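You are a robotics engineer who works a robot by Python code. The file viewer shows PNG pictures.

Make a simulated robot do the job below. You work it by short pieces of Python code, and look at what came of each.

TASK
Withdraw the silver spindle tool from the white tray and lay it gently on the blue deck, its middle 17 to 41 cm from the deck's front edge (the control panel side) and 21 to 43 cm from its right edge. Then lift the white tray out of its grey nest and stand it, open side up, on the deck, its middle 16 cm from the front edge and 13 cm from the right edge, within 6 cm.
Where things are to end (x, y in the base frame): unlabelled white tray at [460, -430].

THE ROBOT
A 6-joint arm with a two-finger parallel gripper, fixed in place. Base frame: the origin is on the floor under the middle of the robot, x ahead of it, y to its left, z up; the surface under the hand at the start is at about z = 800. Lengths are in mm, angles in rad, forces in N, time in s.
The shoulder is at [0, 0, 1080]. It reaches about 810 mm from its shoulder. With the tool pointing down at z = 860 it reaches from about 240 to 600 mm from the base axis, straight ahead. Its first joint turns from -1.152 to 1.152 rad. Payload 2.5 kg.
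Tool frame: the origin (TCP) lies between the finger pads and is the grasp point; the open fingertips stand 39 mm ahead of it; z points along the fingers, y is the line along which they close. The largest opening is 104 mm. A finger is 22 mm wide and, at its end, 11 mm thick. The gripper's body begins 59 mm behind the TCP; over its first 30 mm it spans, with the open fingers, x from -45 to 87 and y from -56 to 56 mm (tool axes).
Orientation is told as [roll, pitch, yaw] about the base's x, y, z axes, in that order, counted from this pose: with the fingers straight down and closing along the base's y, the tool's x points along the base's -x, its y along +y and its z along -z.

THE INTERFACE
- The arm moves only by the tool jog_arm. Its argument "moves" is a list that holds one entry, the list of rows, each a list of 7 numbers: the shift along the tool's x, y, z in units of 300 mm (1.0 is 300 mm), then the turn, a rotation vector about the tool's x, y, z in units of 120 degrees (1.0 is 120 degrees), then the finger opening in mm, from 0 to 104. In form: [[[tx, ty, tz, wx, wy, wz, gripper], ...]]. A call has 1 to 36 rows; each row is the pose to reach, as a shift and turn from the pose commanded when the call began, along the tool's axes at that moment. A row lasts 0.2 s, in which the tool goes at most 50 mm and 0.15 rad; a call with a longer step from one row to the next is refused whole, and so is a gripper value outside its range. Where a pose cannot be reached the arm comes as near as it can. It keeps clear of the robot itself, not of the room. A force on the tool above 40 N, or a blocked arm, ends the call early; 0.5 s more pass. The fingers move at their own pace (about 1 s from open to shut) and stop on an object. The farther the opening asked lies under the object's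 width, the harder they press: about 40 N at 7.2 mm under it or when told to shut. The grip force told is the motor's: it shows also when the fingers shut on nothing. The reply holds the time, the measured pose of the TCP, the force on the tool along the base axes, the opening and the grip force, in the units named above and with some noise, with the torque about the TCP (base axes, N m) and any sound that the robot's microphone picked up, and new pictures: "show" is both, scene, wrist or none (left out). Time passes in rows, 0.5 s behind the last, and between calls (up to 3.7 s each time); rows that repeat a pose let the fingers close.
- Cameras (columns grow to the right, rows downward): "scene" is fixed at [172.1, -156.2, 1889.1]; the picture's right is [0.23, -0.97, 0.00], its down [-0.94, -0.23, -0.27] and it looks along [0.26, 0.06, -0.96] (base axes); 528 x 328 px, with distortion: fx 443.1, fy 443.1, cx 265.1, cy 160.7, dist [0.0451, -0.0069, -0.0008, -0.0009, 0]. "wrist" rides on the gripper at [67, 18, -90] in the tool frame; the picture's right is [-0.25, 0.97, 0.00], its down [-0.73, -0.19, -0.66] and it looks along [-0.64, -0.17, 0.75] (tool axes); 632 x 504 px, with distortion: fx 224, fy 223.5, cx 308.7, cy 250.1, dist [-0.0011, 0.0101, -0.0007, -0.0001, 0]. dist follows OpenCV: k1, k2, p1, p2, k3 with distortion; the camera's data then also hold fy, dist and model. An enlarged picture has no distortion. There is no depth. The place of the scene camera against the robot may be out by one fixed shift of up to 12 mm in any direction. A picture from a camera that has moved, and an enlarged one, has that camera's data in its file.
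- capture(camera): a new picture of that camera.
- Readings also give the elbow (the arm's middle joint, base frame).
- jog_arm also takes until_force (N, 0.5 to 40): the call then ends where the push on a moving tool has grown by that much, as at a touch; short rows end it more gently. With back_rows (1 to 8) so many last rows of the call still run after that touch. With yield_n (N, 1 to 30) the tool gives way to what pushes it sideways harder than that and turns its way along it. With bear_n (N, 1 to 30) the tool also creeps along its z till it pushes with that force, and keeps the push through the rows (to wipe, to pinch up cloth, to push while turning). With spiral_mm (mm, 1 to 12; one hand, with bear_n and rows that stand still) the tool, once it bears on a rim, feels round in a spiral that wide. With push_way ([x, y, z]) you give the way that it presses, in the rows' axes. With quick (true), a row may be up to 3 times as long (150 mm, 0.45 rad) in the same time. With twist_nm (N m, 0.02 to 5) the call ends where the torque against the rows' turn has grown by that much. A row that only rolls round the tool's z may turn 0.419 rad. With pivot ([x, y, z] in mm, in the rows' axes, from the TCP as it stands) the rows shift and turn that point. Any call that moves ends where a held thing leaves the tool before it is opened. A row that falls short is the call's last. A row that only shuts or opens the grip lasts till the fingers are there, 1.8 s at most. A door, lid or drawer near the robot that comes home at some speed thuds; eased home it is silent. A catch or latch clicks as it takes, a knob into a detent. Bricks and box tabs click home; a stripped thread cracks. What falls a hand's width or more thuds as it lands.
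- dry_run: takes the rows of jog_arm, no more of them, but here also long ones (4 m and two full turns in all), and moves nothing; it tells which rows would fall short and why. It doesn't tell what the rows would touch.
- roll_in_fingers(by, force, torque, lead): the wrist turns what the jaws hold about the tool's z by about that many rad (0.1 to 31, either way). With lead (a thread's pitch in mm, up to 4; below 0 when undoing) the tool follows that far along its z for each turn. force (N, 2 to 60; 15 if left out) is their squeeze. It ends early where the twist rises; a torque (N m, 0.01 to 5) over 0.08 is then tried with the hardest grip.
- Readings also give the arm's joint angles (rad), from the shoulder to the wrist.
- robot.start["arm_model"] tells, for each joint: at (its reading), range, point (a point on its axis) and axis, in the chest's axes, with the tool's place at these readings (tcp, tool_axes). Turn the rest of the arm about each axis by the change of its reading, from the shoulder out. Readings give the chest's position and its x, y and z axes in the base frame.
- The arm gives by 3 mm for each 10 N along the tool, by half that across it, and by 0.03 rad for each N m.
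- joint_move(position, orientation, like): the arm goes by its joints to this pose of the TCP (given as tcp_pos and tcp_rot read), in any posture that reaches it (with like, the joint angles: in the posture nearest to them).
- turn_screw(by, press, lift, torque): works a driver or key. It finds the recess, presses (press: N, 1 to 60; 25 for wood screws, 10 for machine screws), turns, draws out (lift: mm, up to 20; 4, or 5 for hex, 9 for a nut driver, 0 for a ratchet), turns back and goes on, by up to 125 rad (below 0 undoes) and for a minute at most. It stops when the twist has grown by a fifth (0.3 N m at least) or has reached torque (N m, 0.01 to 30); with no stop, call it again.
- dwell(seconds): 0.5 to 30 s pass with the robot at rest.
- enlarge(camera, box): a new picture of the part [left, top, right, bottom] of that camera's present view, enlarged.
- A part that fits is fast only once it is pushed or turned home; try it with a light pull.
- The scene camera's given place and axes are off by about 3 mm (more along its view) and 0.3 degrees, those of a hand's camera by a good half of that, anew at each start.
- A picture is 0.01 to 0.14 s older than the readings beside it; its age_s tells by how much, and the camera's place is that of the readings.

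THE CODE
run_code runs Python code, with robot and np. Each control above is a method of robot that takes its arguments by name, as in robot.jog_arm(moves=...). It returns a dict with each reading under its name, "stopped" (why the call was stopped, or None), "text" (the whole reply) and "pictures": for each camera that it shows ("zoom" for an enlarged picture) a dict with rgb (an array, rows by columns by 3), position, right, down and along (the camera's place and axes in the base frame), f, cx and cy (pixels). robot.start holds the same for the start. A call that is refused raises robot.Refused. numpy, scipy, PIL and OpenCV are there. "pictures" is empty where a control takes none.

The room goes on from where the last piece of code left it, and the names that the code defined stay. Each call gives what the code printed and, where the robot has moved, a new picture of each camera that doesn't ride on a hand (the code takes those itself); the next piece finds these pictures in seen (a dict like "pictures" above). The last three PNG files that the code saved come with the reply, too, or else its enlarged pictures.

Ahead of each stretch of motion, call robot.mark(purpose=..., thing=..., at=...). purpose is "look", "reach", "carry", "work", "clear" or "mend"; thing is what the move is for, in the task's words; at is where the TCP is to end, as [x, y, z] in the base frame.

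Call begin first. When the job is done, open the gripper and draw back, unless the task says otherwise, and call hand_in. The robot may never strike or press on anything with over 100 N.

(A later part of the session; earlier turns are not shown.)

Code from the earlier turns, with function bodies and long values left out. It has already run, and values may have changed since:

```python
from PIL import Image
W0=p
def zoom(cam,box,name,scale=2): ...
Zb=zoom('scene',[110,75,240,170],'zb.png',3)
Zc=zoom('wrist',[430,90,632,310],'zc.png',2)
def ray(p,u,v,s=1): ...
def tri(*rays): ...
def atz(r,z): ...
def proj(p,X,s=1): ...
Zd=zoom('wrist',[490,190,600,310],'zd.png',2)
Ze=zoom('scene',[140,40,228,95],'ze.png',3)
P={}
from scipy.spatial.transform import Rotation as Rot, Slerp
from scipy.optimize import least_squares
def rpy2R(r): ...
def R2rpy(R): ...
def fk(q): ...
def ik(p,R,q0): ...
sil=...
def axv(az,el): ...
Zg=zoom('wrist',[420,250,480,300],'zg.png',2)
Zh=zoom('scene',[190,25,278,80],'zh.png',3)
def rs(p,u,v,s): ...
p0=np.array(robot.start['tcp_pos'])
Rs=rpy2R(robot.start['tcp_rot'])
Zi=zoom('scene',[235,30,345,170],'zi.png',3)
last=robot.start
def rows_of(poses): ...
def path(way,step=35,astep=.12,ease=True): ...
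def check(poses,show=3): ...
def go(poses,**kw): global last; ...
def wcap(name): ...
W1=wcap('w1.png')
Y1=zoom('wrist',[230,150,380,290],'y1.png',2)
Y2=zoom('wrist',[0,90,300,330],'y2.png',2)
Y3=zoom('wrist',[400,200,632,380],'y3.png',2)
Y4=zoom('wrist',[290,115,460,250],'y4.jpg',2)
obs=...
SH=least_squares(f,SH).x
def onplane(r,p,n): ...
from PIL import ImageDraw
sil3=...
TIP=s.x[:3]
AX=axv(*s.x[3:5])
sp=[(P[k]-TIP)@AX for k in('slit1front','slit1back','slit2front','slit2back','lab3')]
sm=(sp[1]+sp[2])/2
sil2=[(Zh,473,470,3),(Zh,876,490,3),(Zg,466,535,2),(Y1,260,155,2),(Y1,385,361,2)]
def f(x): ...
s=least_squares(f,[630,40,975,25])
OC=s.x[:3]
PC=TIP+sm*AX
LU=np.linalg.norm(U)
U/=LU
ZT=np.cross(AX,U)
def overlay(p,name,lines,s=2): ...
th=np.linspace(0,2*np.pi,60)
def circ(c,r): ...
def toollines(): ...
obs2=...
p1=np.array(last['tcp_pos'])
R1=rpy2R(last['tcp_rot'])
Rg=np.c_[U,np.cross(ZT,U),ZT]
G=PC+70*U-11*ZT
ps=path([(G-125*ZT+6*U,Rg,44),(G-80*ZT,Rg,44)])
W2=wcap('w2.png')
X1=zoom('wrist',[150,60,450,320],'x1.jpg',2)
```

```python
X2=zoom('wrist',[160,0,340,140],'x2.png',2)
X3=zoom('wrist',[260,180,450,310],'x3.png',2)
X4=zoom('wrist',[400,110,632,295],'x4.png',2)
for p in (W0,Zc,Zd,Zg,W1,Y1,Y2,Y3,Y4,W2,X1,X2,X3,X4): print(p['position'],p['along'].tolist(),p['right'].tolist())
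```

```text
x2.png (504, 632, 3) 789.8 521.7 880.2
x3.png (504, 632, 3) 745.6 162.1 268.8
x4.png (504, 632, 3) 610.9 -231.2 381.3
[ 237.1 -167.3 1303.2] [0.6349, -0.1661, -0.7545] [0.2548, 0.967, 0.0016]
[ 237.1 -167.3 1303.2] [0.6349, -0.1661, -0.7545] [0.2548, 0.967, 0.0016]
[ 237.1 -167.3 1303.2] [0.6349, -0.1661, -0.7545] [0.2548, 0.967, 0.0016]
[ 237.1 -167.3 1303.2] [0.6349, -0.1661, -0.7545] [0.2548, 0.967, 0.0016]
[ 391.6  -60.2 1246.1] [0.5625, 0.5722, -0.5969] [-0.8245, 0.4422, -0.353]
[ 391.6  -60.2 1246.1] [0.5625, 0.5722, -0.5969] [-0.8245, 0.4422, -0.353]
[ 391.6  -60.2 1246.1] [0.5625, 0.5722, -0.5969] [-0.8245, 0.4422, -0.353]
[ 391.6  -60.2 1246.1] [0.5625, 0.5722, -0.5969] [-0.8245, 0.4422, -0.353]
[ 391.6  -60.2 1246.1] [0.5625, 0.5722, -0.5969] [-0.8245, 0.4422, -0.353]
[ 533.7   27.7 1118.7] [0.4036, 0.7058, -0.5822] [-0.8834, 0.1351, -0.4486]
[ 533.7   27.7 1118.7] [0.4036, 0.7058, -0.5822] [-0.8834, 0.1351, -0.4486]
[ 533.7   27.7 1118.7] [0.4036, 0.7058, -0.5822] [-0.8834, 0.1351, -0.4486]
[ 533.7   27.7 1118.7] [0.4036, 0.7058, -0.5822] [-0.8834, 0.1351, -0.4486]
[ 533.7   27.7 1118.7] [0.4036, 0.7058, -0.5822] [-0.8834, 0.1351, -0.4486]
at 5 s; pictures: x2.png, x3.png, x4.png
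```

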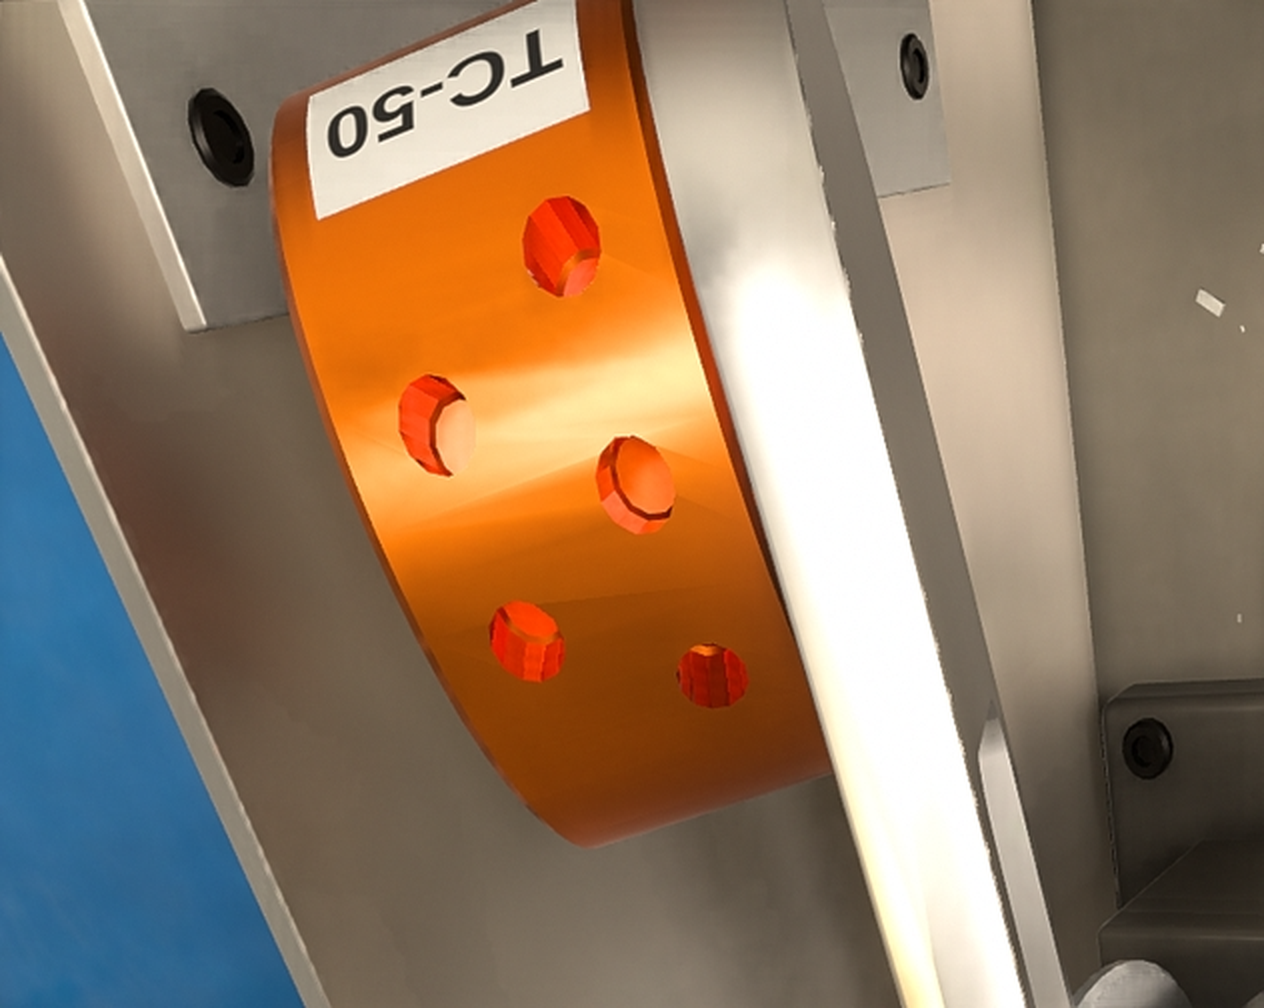

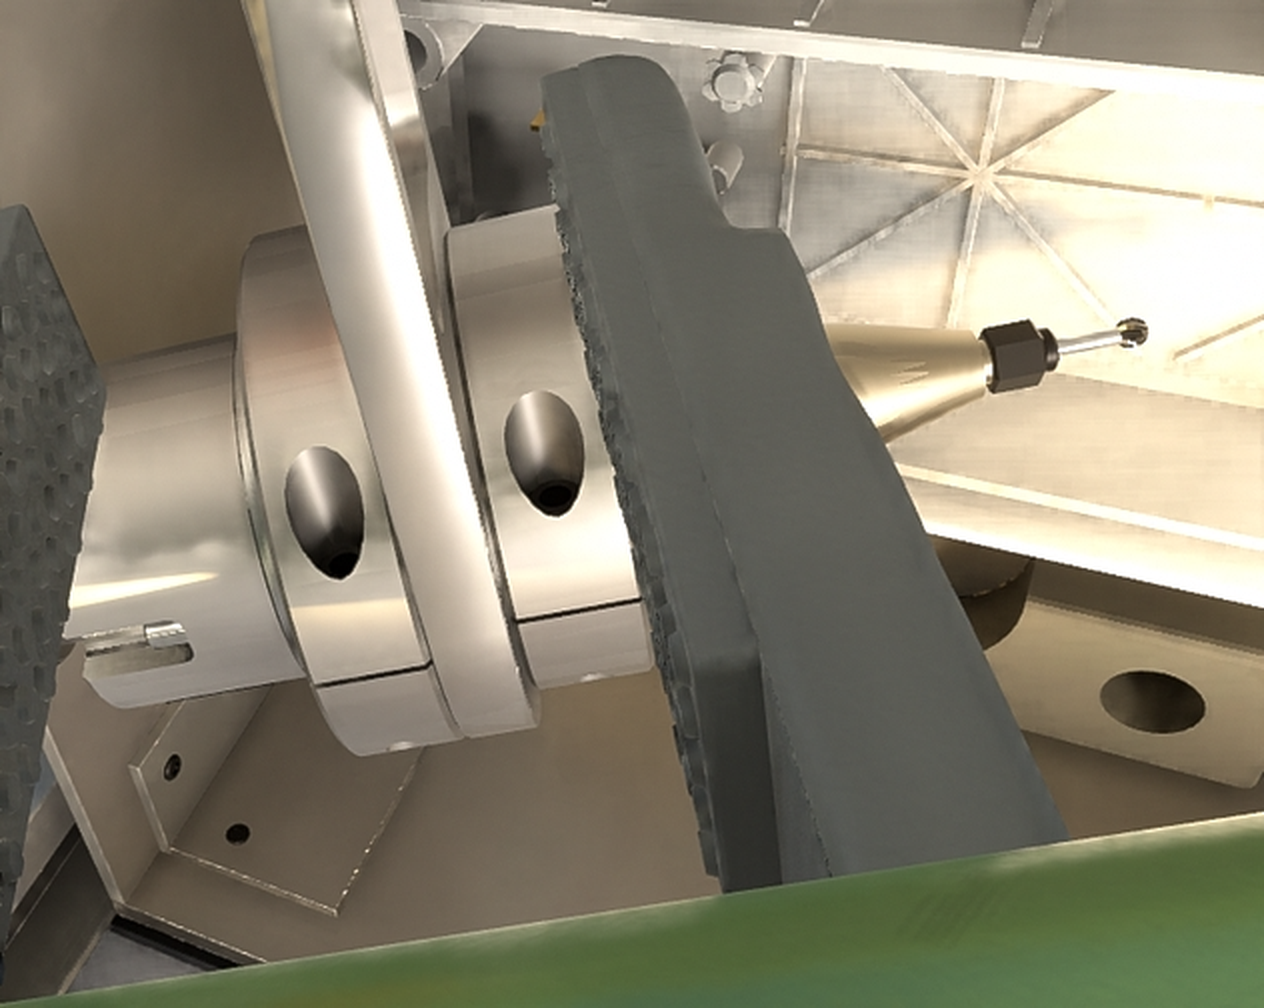

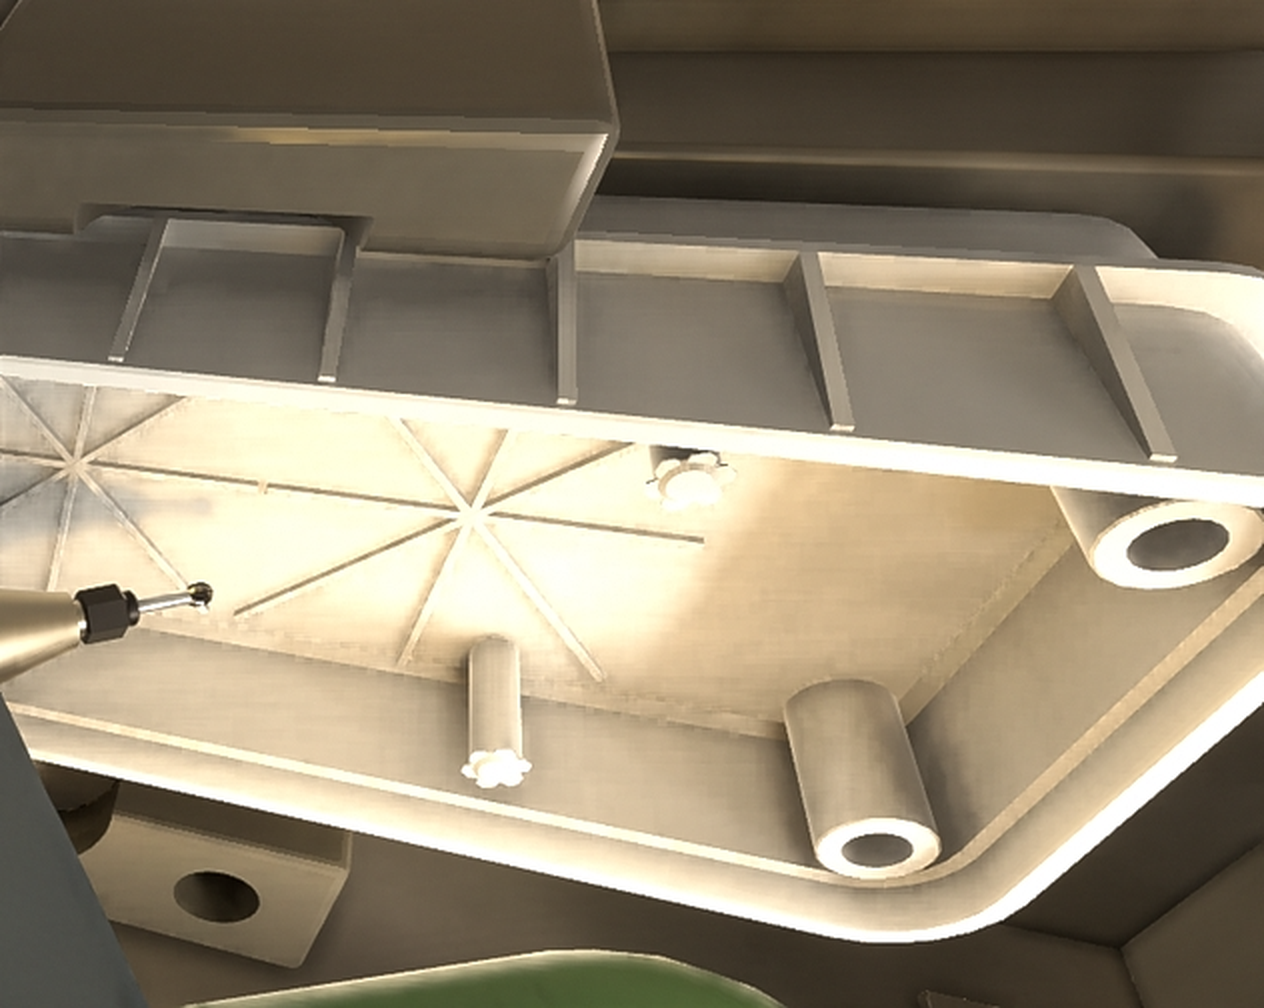

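```python
OB={k:list(v) for k,v in {**obs,**obs2}.items()}
for k in ('sideblockFR','stopFR','nesttopFR','bossBR'): OB.pop(k)
OB['tip']=[(Zb,686,223,3),(Zd,489,63,2)]
OB['blockhole']=[(Zb,207,285,3),(Zc,1084,313,2)]
OB['star']=[(Ze,568,930,3),(Zd,345,102,2)]
OB['deckhole']=[(Zi,1093,218,3),(W0,680,542,2),(W1,365,57,2)]
OB['lockFL']=[(Zi,484,806,3),(W1,729,105,2)]
OB['lockBL']=[(Zi,561,507,3),(Zc,209,612,2),(W1,595,185,2)]
OB['lockBR']=[(Zi,748,547,3),(Zc,81,638,2),(W1,550,81,2)]
OB['lockFR']=[(Zi,675,849,3),(Zc,60,450,2)]
OB['o1']=[(Zh,735,538,3),(Y1,306,231,2),(X2,562,246,2)]
OB['o2']=[(Zh,630,529,3),(Y1,344,285,2),(X2,636,485,2)]
OB['o3']=[(Zh,536,521,3),(Y1,385,324,2),(X2,713,676,2)]
OB['o4']=[(Zh,689,432,3),(Y1,279,291,2),(X2,437,425,2)]
OB['o5']=[(Zh,585,423,3),(Y1,321,338,2),(X2,527,641,2)]
for k,o in dict(lab1=(X2,308,96,2),lab2=(X2,317,220,2),scr=(X2,221,137,2),screwBR=(X2,1147,748,2),slit1back=(X3,516,621,2),slit1front=(X3,641,599,2),slit2front=(X3,430,663,2),slit2back=(X3,315,686,2),tip=(X3,1132,332,2),star=(X3,980,176,2),postR=(X3,732,83,2),blockhole=(X3,1152,702,2),brackhole_top=(X3,172,767,2),brackhole_left=(X3,237,833,2),star1=(X4,473,515,2),bossR=(X4,1177,543,2),bossL=(X4,877,850,2),rib1top=(X4,1163,458,2),rib2top=(X4,842,428,2),rib3top=(X4,567,402,2),rib5top=(X4,116,359,2),rib1bot=(X4,1085,265,2),rib2bot=(X4,809,252,2),pin=(X1,865,346,2),rib6top=(X1,945,435,2),rib7top=(X1,826,424,2)).items(): OB[k].append(o)
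def vid(p): return tuple(np.round(p['position'],1))
def BA(OB):
    global CORR
    views=sorted({vid(o[0]) for v in OB.values() for o in v})
    camR={vid(o[0]):np.c_[o[0]['right'],o[0]['down'],o[0]['along']] for v in OB.values() for o in v}
    raw={k:[(views.index(vid(o[0])),*ray(*o),max(1.2/(o[0]['f']*o[3]),4e-4)) for o in v] for k,v in OB.items()}
    def corr(x):
        C=[]
        for i,v in enumerate(views):
            t=x[6+6*i:9+6*i];w=x[9+6*i:12+6*i]
            if v[2]<1800: t=t+camR[v]@x[:3];w=w+camR[v]@x[3:6]
            C.append((t,Rot.from_rotvec(w).as_matrix()))
        return C
    def f(x):
        C=corr(x);r=[]
        for k,ob in raw.items():
            rr=[(o+C[i][0],C[i][1]@d) for i,o,d,sg in ob];X,_=tri(*rr)
            w=[1/(np.linalg.norm(X-o)*b[3]) for (o,d),b in zip(rr,ob)]
            A=sum(wi**2*(np.eye(3)-np.outer(d,d)) for wi,(o,d) in zip(w,rr));b=sum(wi**2*(np.eye(3)-np.outer(d,d))@o for wi,(o,d) in zip(w,rr))
            X=np.linalg.solve(A,b);P[k]=X
            for wi,(o,d) in zip(w,rr): r+=list(wi*((X-o)-((X-o)@d)*d))
        pr=[x[:3]/1.5,x[3:6]/.003]
        for i,v in enumerate(views):
            pr+=[x[6+6*i:9+6*i]/(7 if v[2]>1800 else .5),x[9+6*i:12+6*i]/(.005 if v[2]>1800 else .002)]
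        return np.r_[r,np.concatenate(pr)]
    s=least_squares(f,np.zeros(6+6*len(views)),x_scale=np.tile([1,1,1,.002,.002,.002],len(views)+1),loss='soft_l1')
    f(s.x);CORR=dict(zip(views,corr(s.x)))
    print('rms',np.sqrt(np.mean(s.fun**2)))
    for v,x in zip(['mount']+views,s.x.reshape(-1,6)):print(v,x[:3],x[3:]*1000)
BA(OB)
def rs(p,u,v,s):
    o,d=ray(p,u,v,s);t,R=CORR.get(vid(p),(np.zeros(3),np.eye(3)));return o+t,R@d
for k in OB: print(k,P[k],np.array([np.linalg.norm(np.cross(P[k]-rs(*o)[0],rs(*o)[1])) for o in OB[k]]))
```

```text
rms 0.3551592097043454
mount [ 0.6  0.4 -0.1] [1.2 2.  0.7]
(np.float64(172.1), np.float64(-156.2), np.float64(1889.1)) [ 4.5 -2.1 -4.1] [-0.   3.  -1.6]
(np.float64(237.1), np.float64(-167.3), np.float64(1303.2)) [ 0.1  0.  -0. ] [ 0.2 -0.8  0.5]
(np.float64(391.6), np.float64(-60.2), np.float64(1246.1)) [-0.3 -0.2  0.1] [0.6 0.4 0.6]
(np.float64(533.7), np.float64(27.7), np.float64(1118.7)) [ 0.1  0.2 -0. ] [-1.7 -0.  -1.7]
slit1front [571.3 169.3 997.6] [0.5 0.2 0.4 0.2]
slit1back [ 585.3  171.2 1004.9] [0.1 0.  0.1 0. ]
slit2front [ 593.1  172.2 1014.3] [0.2 0.2 0.3 0.1]
slit2back [ 606.   173.9 1021.5] [0.4 0.1 0.3 0.1]
hole1 [579.3 191.1 994.9] [0.1 0.1 0.1]
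hole2 [ 600.   195.8 1011.7] [0.  0.1 0. ]
lab1 [650.   17.8 999.1] [0.1 0.1 0.2 0. ]
lab2 [ 644.6   24.  1007.4] [0.1 0.1 0.1 0. ]
lab3 [631.6  15.2 990.6] [0.1 0.  0.1]
scr [682.7  16.9 977.2] [0.1 0.1 0.2 0. ]
brackhole_top [683.  289.  976.1] [0.3 0.1 0.3 0.1]
brackhole_left [670.4 308.1 976. ] [0.2 0.1 0.2 0.1]
brackhole_left2 [670.  307.9 916.3] [0.3 0.1 0.2]
blockhole2 [604.9 280.9 894.3] [0.  0.3 0.2]
postR [579.6 133.1 937.2] [0.5 0.3 0.  0. ]
screwBR [669.9 101.2 830.1] [0.1 0.2 0.1]
screwR [413.  101.7 828.3] [0.  0.1 0.2]
bossR [431.3 132.8 938.9] [0.2 0.4 1.  0.1]
bossL [431.1 186.1 938.6] [0.2 0.4 0.2 0.1]
rib1top [440.8 120.1 944.1] [0.2 0.5 0.1 0. ]
rib2top [466.6 120.1 944.1] [0.2 0.3 0.1 0. ]
rib3top [492.3 120.3 944. ] [0.3 1.  0.2 0.1]
rib1bot [440.8 116.2 906. ] [0.5 0.7 0.2 0. ]
rib2bot [466.5 116.3 905.9] [0.1 0.5 0.2 0.1]
rib5top [543.9 119.7 944.9] [0.2 0.1 0.1]
rib6top [569.6 120.  944.3] [0.3 0.3 0.2]
rib7top [595.4 119.9 944.4] [0.2 0.1 0. ]
pin [590.3 107.1 934.1] [0.5 0.4 0.2]
star1 [488.9 159.1 909.4] [0.5 0.3 0.1]
tip [524.7 162.5 936.9] [0.1 0.1 0. ]
blockhole [499.8 280.4 894.9] [0.2 0.3 0.1]
star [549.2 159.5 909.2] [0.3 1.1 0.2]
deckhole [ 782.7 -201.4  792.3] [0.  1.  0.7]
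lockFL [482.7 -37.  845. ] [0. 0.]
lockBL [599.6 -35.9 839.8] [0.  0.  0.2]
lockBR [ 600.7 -104.6  838.3] [0.1 0.3 0.9]
lockFR [ 484.6 -104.8  839.1] [0.1 0.1]
o1 [ 627.9   27.5 1003.1] [0. 0. 0.]
o2 [ 625.3   40.  1004.9] [0.1 0.2 0. ]
o3 [ 625.8   52.4 1000.8] [0.1 0.1 0. ]
o4 [ 636.9   35.  1010.3] [0.1 0.1 0. ]
o5 [ 635.7   47.9 1009.2] [0.1 0.1 0. ]
at 5 s; pictures: none, as the robot has not moved
```

```python
def cam(p):
    t,R=CORR.get(vid(p),(np.zeros(3),np.eye(3)));q=dict(p);q['position']=p['position']+t
    for k in('right','down','along'):q[k]=R@p[k]
    return q
def overlay(p,name,lines,s=2):
    im=Image.fromarray(p['rgb']);im=im.resize((im.width*s,im.height*s),Image.LANCZOS);d=ImageDraw.Draw(im)
    for L,c in lines: d.line([tuple(x) for x in proj(cam(p),np.array(L),s)],fill=c,width=1)
    im.save(name)
sil4=sil3+[(X3,500,216,2,0),(X3,570,682,2,0),(X3,280,231,2,1),(X3,440,742,2,1),(X3,170,349,2,4),(X3,200,697,2,4)]
def f(x):
    T=x[:3];a=axv(*x[3:5]);r=[]
    for p,u,v,s,k in sil4:
        o,d=rs(p,u,v,s);n=np.cross(a,d);n/=np.linalg.norm(n);r.append(abs((T-o)@n)-x[5+k])
    return np.r_[r,2*(T-P['tip'])]
s=least_squares(f,[529.6,169.2,927.3,.15,.52,33,38,22,10,26,18,4]);print(np.round(s.x,3).tolist(),s.fun)
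TIP=s.x[:3];AX=axv(*s.x[3:5])
sp=[(P[k]-TIP)@AX for k in('slit1front','slit1back','slit2front','slit2back','lab3')];print(sp)
sm=(sp[1]+sp[2])/2
sil2=[(Zh,473,470,3),(Zh,876,490,3),(Zg,466,535,2),(Y1,260,155,2),(Y1,385,361,2),(X2,700,815,2),(X2,400,48,2)]
def f(x):
    r=[(x[:3]-TIP)@AX-sm]
    for p,u,v,s in sil2:
        o,d=rs(p,u,v,s);n=np.cross(AX,d);n/=np.linalg.norm(n);r.append(abs((x[:3]-o)@n)-x[3])
    return r
s=least_squares(f,[630,40,975,25]);print(s.x,s.fun);OC=s.x[:3]
PC=TIP+sm*AX;U=OC-PC;LU=np.linalg.norm(U);U/=LU;ZT=np.cross(AX,U);print(PC,LU,AX.tolist(),U.tolist(),ZT.tolist())
for uv in [(498,268),(487,312),(585,440),(632,505),(667,490),(655,462),(580,365),(357,160),(345,90),(400,150),(700,520),(520,385),(690,610),(800,765),(660,545)]:
    X=onplane(rs(Y1,*uv,2),PC-5.6*AX,AX);print(uv,round((X-PC)@U,1),round((X-PC)@ZT,1))
overlay(W2,'o.png',toollines());overlay(Y1,'o2.png',toollines())
# hose: intersect curves
h1=np.array([(0,190),(250,290),(450,395),(520,420),(600,495),(680,570),(740,640),(800,700),(865,752)])
h1=np.array([np.interp(np.linspace(0,8,200),range(9),h1[:,i]) for i in (0,1)]).T
r1=[rs(Y2,*uv,2) for uv in h1]
for uv in [(0,328),(70,382),(140,432),(200,478),(270,497),(340,518),(400,530)]:
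    r2=rs(W2,*uv,2);c=[tri(r2,r) for r in r1];i=np.argmin([x[1][0] for x in c]);print(uv,h1[i],*c[i])
```

```text
[524.774, 162.531, 936.853, 0.141, 0.478, 33.268, 38.07, 22.581, 10.503, 25.302, 17.935, 4.476] [-0.4 -0.1  0.1 -0.2  0.2  0.1 -0.3  0.1 -0.2  0.3 -0.2 -0.1 -0.1  0.1
  0.  -0.1  0.4 -0.2 -0.1 -0.2 -0.3  0.2 -0.3  0.   0.   0.1  1.2  0.4
 -0.2 -0.1  0.4 -0.4 -0.1  0.8 -0.1 -0.6 -0.  -0.3  0.1  0.2  0.1 -0.
 -0.1]
[np.float64(69.70861559970014), np.float64(85.58638606596834), np.float64(96.89734102079532), np.float64(111.76930575092378), np.float64(100.27529174619458)]
[625.2  38.  977.1  25. ] [ 0.  -0.   0.1  0.1 -0.2 -0.1  0.1  0.1]
[605.  173.9 978.8] 137.40113636448507 [0.8791795844718009, 0.12474002823882988, 0.45987300812612103] [0.1467936629713469, -0.9890900505696744, -0.01234878032574474] [0.4533154296565448, 0.0783632389200071, -0.8878988253293659]
(498, 268) 111.1 14.9
(487, 312) 112.1 -16.8
(585, 440) 75.7 -15.6
(632, 505) 56.8 -16.9
(667, 490) 40.0 19.8
(655, 462) 45.2 27.4
(580, 365) 78.5 23.8
(357, 160) 153.5 -26.5
(345, 90) 162.5 -0.7
(400, 150) 145.6 6.6
(700, 520) 23.6 29.9
(520, 385) 99.2 -31.2
(690, 610) 33.5 -31.9
(800, 765) -14.7 -37.6
(660, 545) 45.3 -18.4
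(0, 328) [763.5 663.5] [ 796.    70.1 1080.9] [0.2 0.2]
(70, 382) [794.9 694.9] [ 804.    92.3 1078.6] [0.3 0.3]
(140, 432) [838.9 731.1] [ 807.6  119.7 1075.6] [0.2 0.2]
(200, 478) [865. 752.] [ 812.5  145.1 1072.2] [5.8 5.8]
(270, 497) [865. 752.] [ 801.6  153.7 1066.9] [19.3 19.3]
(340, 518) [865. 752.] [ 631.8   73.2 1117.2] [30.6 30.6]
(400, 530) [865. 752.] [ 528.6   12.4 1154.9] [32. 32.]
at 5 s; pictures: o.png, o2.png
```

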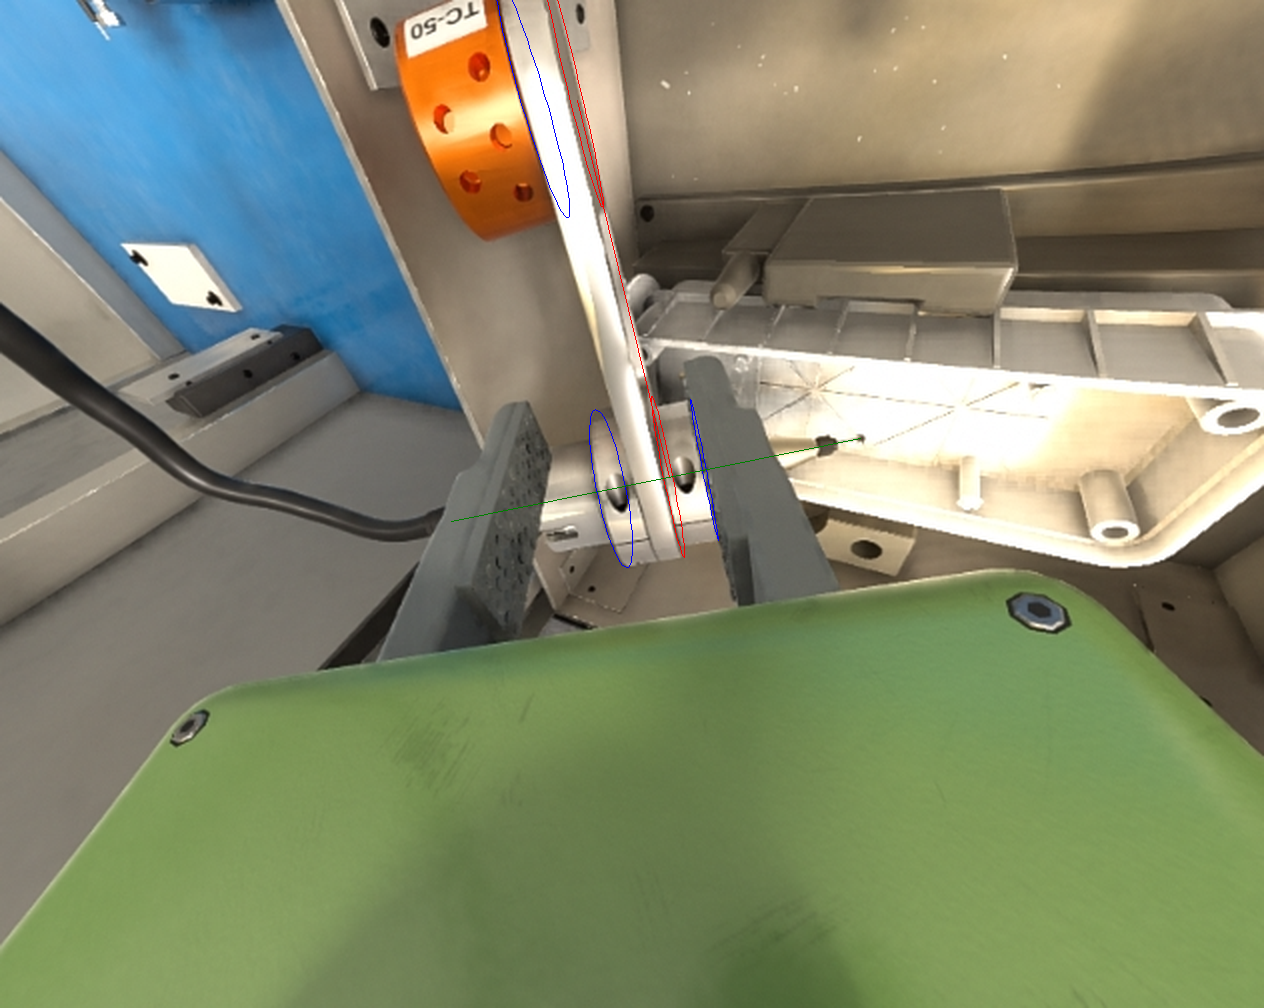

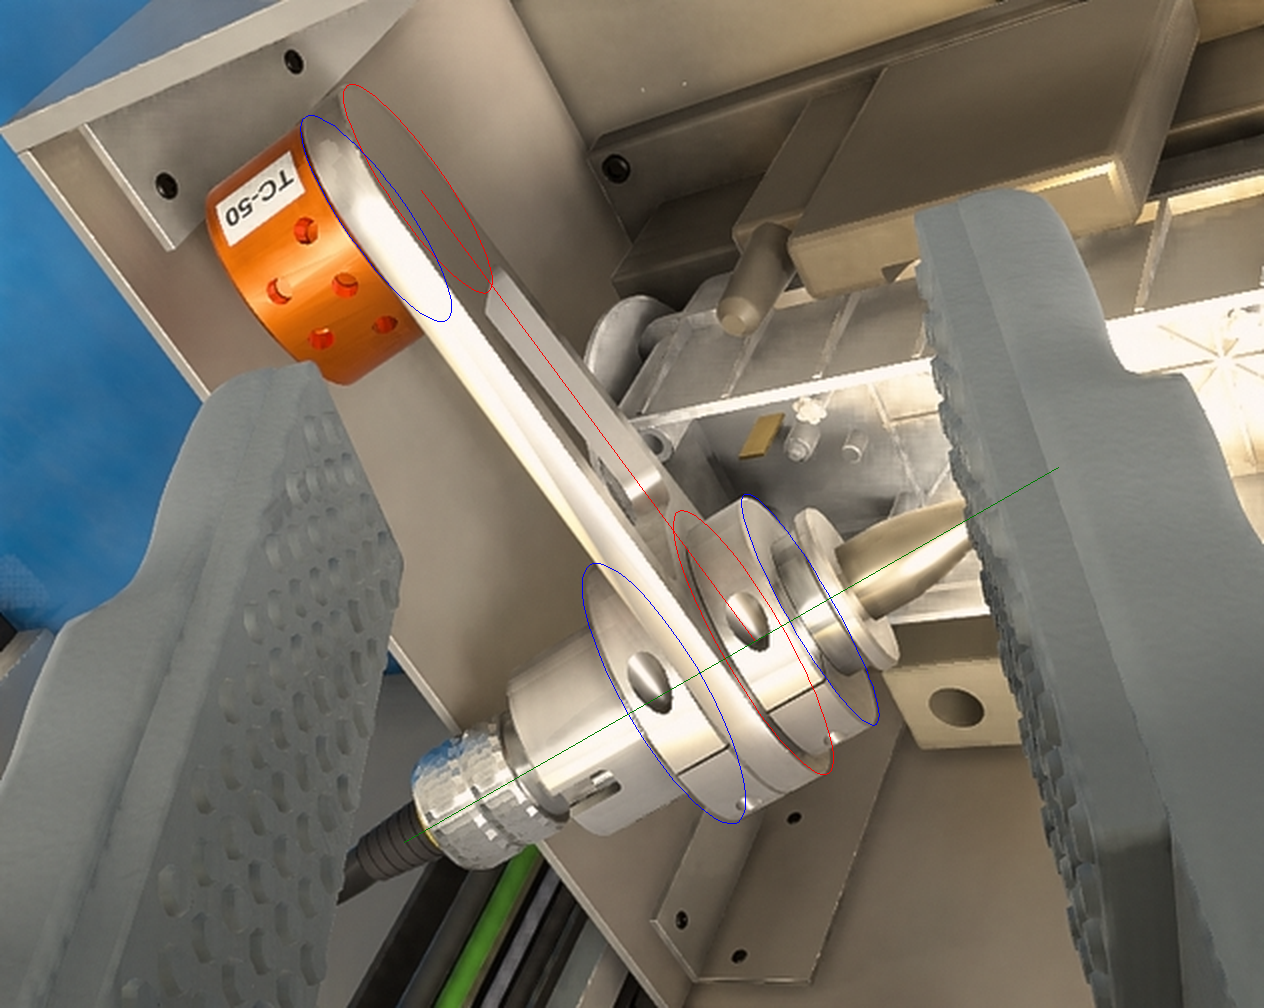

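```python
Rg=np.c_[U,np.cross(ZT,U),ZT]
G=PC+68*U-11*ZT
F0=np.array(last['ft_force']);T0=np.array(last['wrist_torque'])
ps=[(p,R,26) for p,R,g in path([(G,Rg,26)],step=16)]
robot.mark(purpose='reach',thing='silver spindle tool',at=G.round().tolist())
r=go(ps)
if not r['stopped'] and np.linalg.norm(r['ft_force'])<3:
    r=go([(G,Rg,0)])
W3=wcap('w3.png')
overlay(W3,'w3.png',toollines())
```

```text
time_s: 7.0
tcp_pos: [611.6, 104.4, 987.1]
tcp_rot: [-0.477, -0.009, 1.72]
ft_force: [-0.1, 0.4, 0.2]
wrist_torque: [0.0, 0.04, 0.02]
opening: 25.9
grasp_force: 0.0
joint angles: [-0.171, 0.876, 0.0, 1.166, -0.19, 0.724, -1.731]
elbow: [265.5, 44.4, 1270.0]
joints allow a turn about the tool's z of: [4.712, -1.222]
chest position: [-0.6, -0.7, 1079.6]
chest axes: [[1.0, 0.0, 0.0], [0.0, 1.0, 0.0], [0.0, 0.0, 1.0]]
stopped None cmd [610.  105.8 987.7] [-0.478, -0.012, 1.718]
time_s: 8.0
tcp_pos: [612.1, 104.7, 987.4]
tcp_rot: [-0.477, -0.009, 1.72]
ft_force: [1.0, 1.0, 0.3]
mean force: [0.96, 0.24, 0.01]
wrist_torque: [0.01, 0.04, 0.01]
opening: 10.0
grasp_force: 39.3
joint angles: [-0.171, 0.878, 0.0, 1.162, -0.192, 0.726, -1.731]
elbow: [265.5, 44.4, 1270.0]
joints allow a turn about the tool's z of: [4.712, -1.222]
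chest position: [-0.6, -0.7, 1079.6]
chest axes: [[1.0, 0.0, 0.0], [0.0, 1.0, 0.0], [0.0, 0.0, 1.0]]
stopped None cmd [610.  105.8 987.7] [-0.478, -0.012, 1.718]
at 8 s; pictures: scene, w3.png
```

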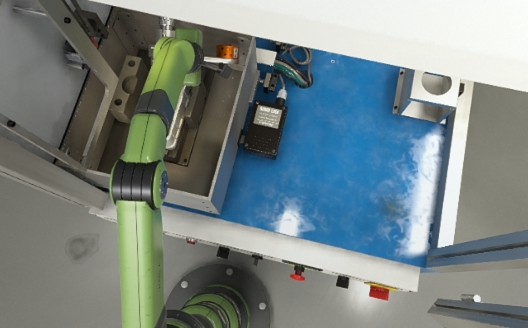

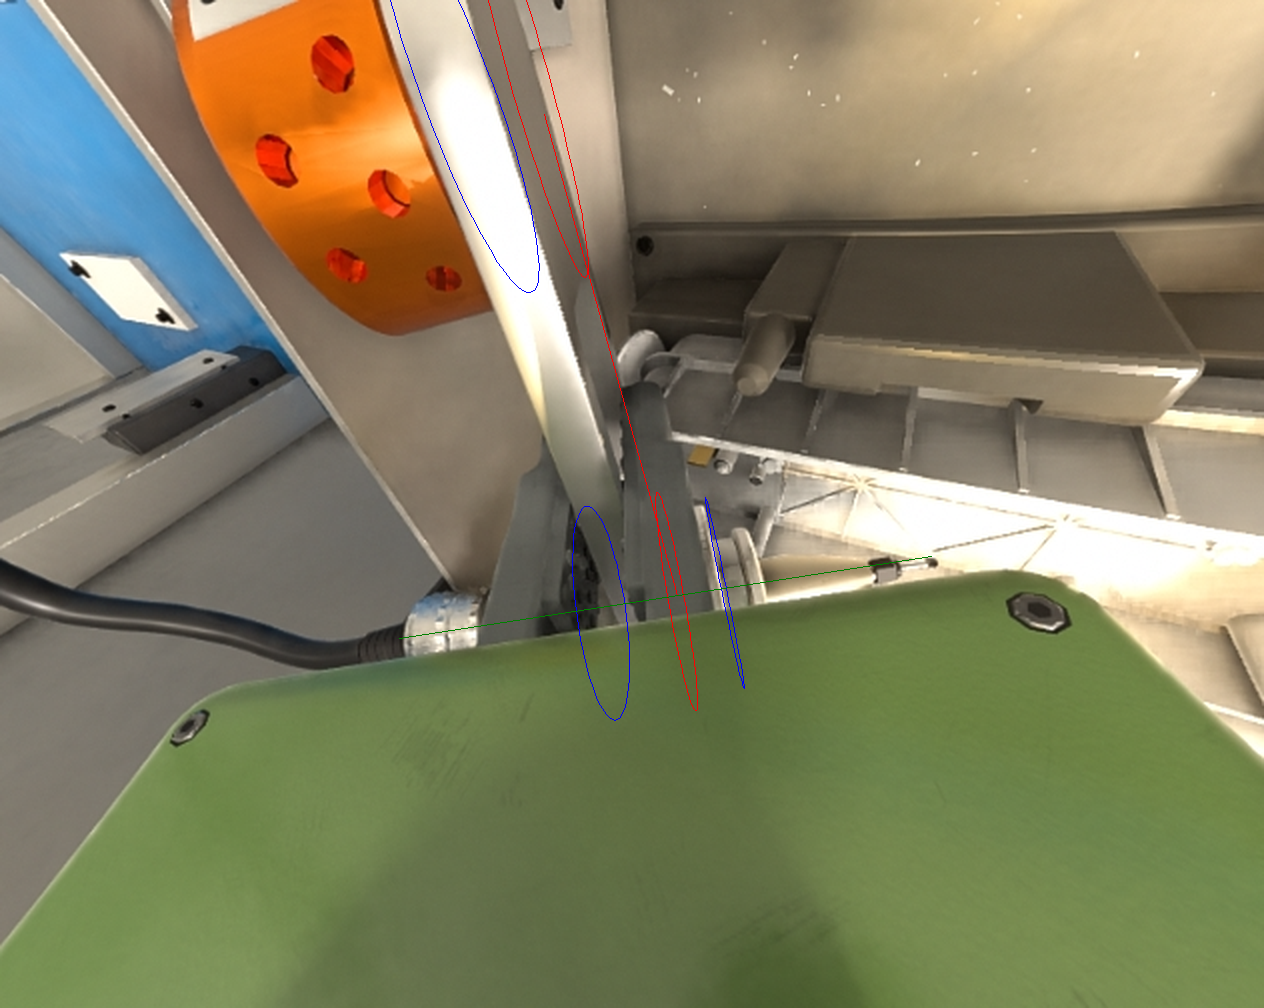

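```python
Gm=np.array(last['tcp_pos']);Rm=rpy2R(last['tcp_rot'])
ps=path([(G+[-6,0,25],Rg,0),(G+[-40,-12,105],Rg,0)],step=16)
check(ps)
robot.mark(purpose='carry',thing='silver spindle tool',at=[545,-240,843])
r=go(ps)
W4=wcap('w4.png')
```

```text
0 [609. 106. 994.] [-0.17, 0.86, 0.0, 1.17, -0.19, 0.73, -1.73] 0.0 wrist [ 514.   89. 1179.]
3 [ 597.  105. 1035.] [-0.17, 0.77, 0.0, 1.19, -0.22, 0.82, -1.75] 0.0 wrist [ 502.   88. 1220.]
6 [ 579.   98. 1077.] [-0.17, 0.67, 0.0, 1.22, -0.23, 0.9, -1.79] 0.0 wrist [ 484.   82. 1262.]
8 [ 570.   94. 1093.] [-0.16, 0.63, 0.0, 1.24, -0.24, 0.93, -1.8] 0.0 wrist [ 475.   77. 1278.]
every row is in reach
time_s: 10.2
tcp_pos: [570.6, 92.9, 1092.5]
tcp_rot: [-0.479, -0.009, 1.72]
ft_force: [0.6, 0.2, -8.9]
wrist_torque: [-0.11, -0.08, -0.03]
opening: 12.3
grasp_force: 40.0
joint angles: [-0.161, 0.628, 0.0, 1.244, -0.241, 0.923, -1.801]
elbow: [211.8, 37.0, 1332.2]
joints allow a turn about the tool's z of: [4.712, -1.222]
chest position: [-0.4, -0.7, 1079.6]
chest axes: [[1.0, 0.0, -0.0002], [0.0, 1.0, 0.0], [0.0002, 0.0, 1.0]]
stopped None cmd [ 570.    93.8 1092.7] [-0.478, -0.012, 1.718]
at 10 s; pictures: scene, w4.png
```

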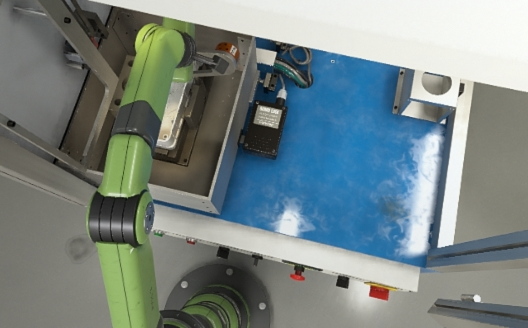

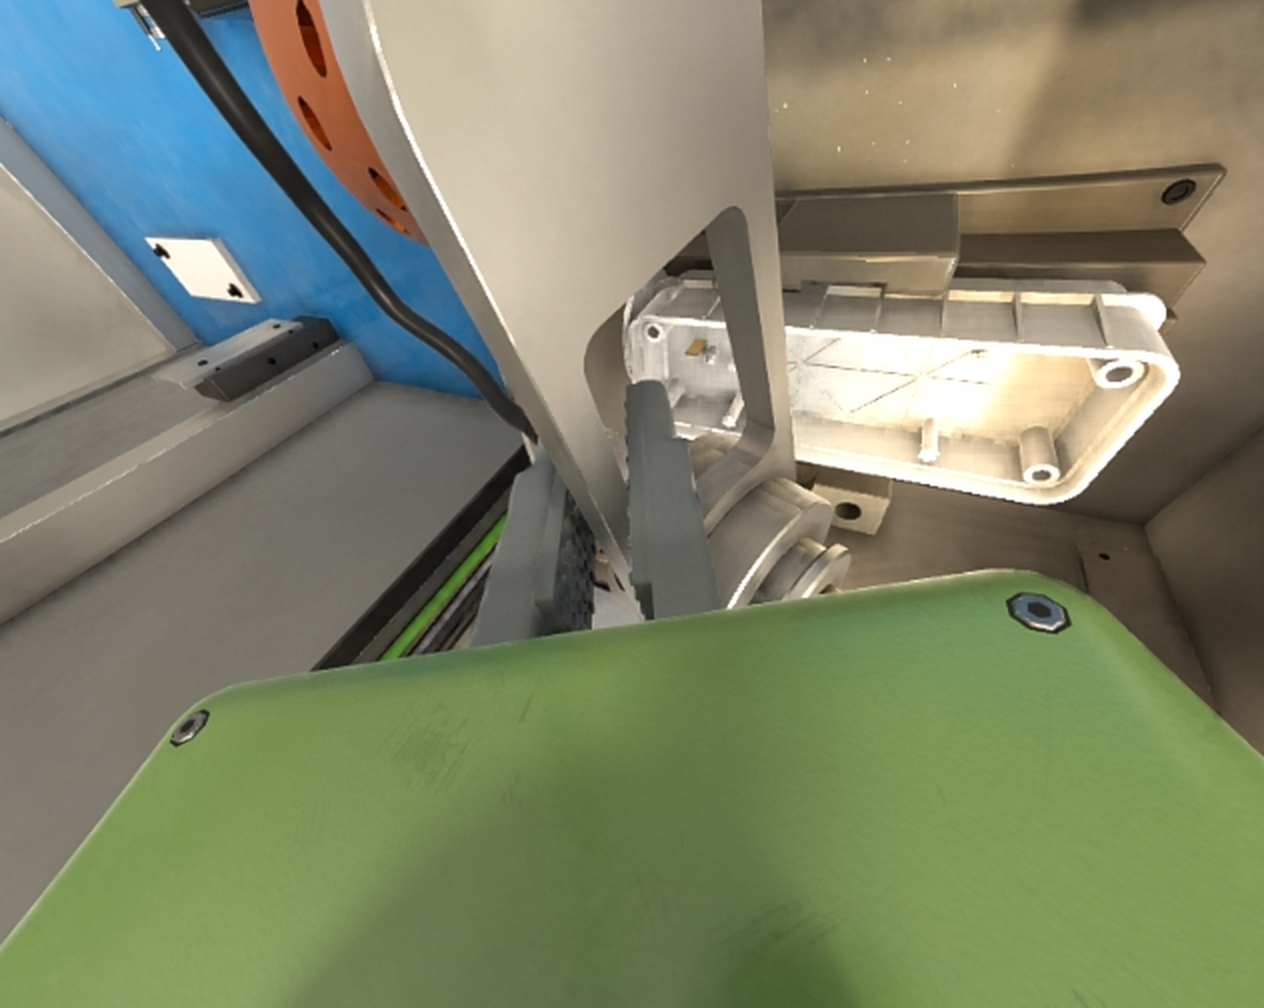

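```python
V1=zoom('scene',[165,20,275,100],'v1.png',3)
V2=zoom('wrist',[230,80,460,330],'v2.png',2)
V3=zoom('wrist',[100,0,400,200],'v3.png',2)
W4b=robot.capture(camera='wrist');print(W4b['text'])
print(np.abs(W4b['pictures']['wrist']['rgb'].astype(int)-W4['rgb']).mean())
```

```text
v1.png (328, 528, 3) 1830.2 449.5 577.9
v2.png (504, 632, 3) 452.1 243.0 342.5
v3.png (504, 632, 3) 474.5 438.5 534.9
taken
0.8585043282432523
at 10 s; pictures: v1.png, v2.png, v3.png
```

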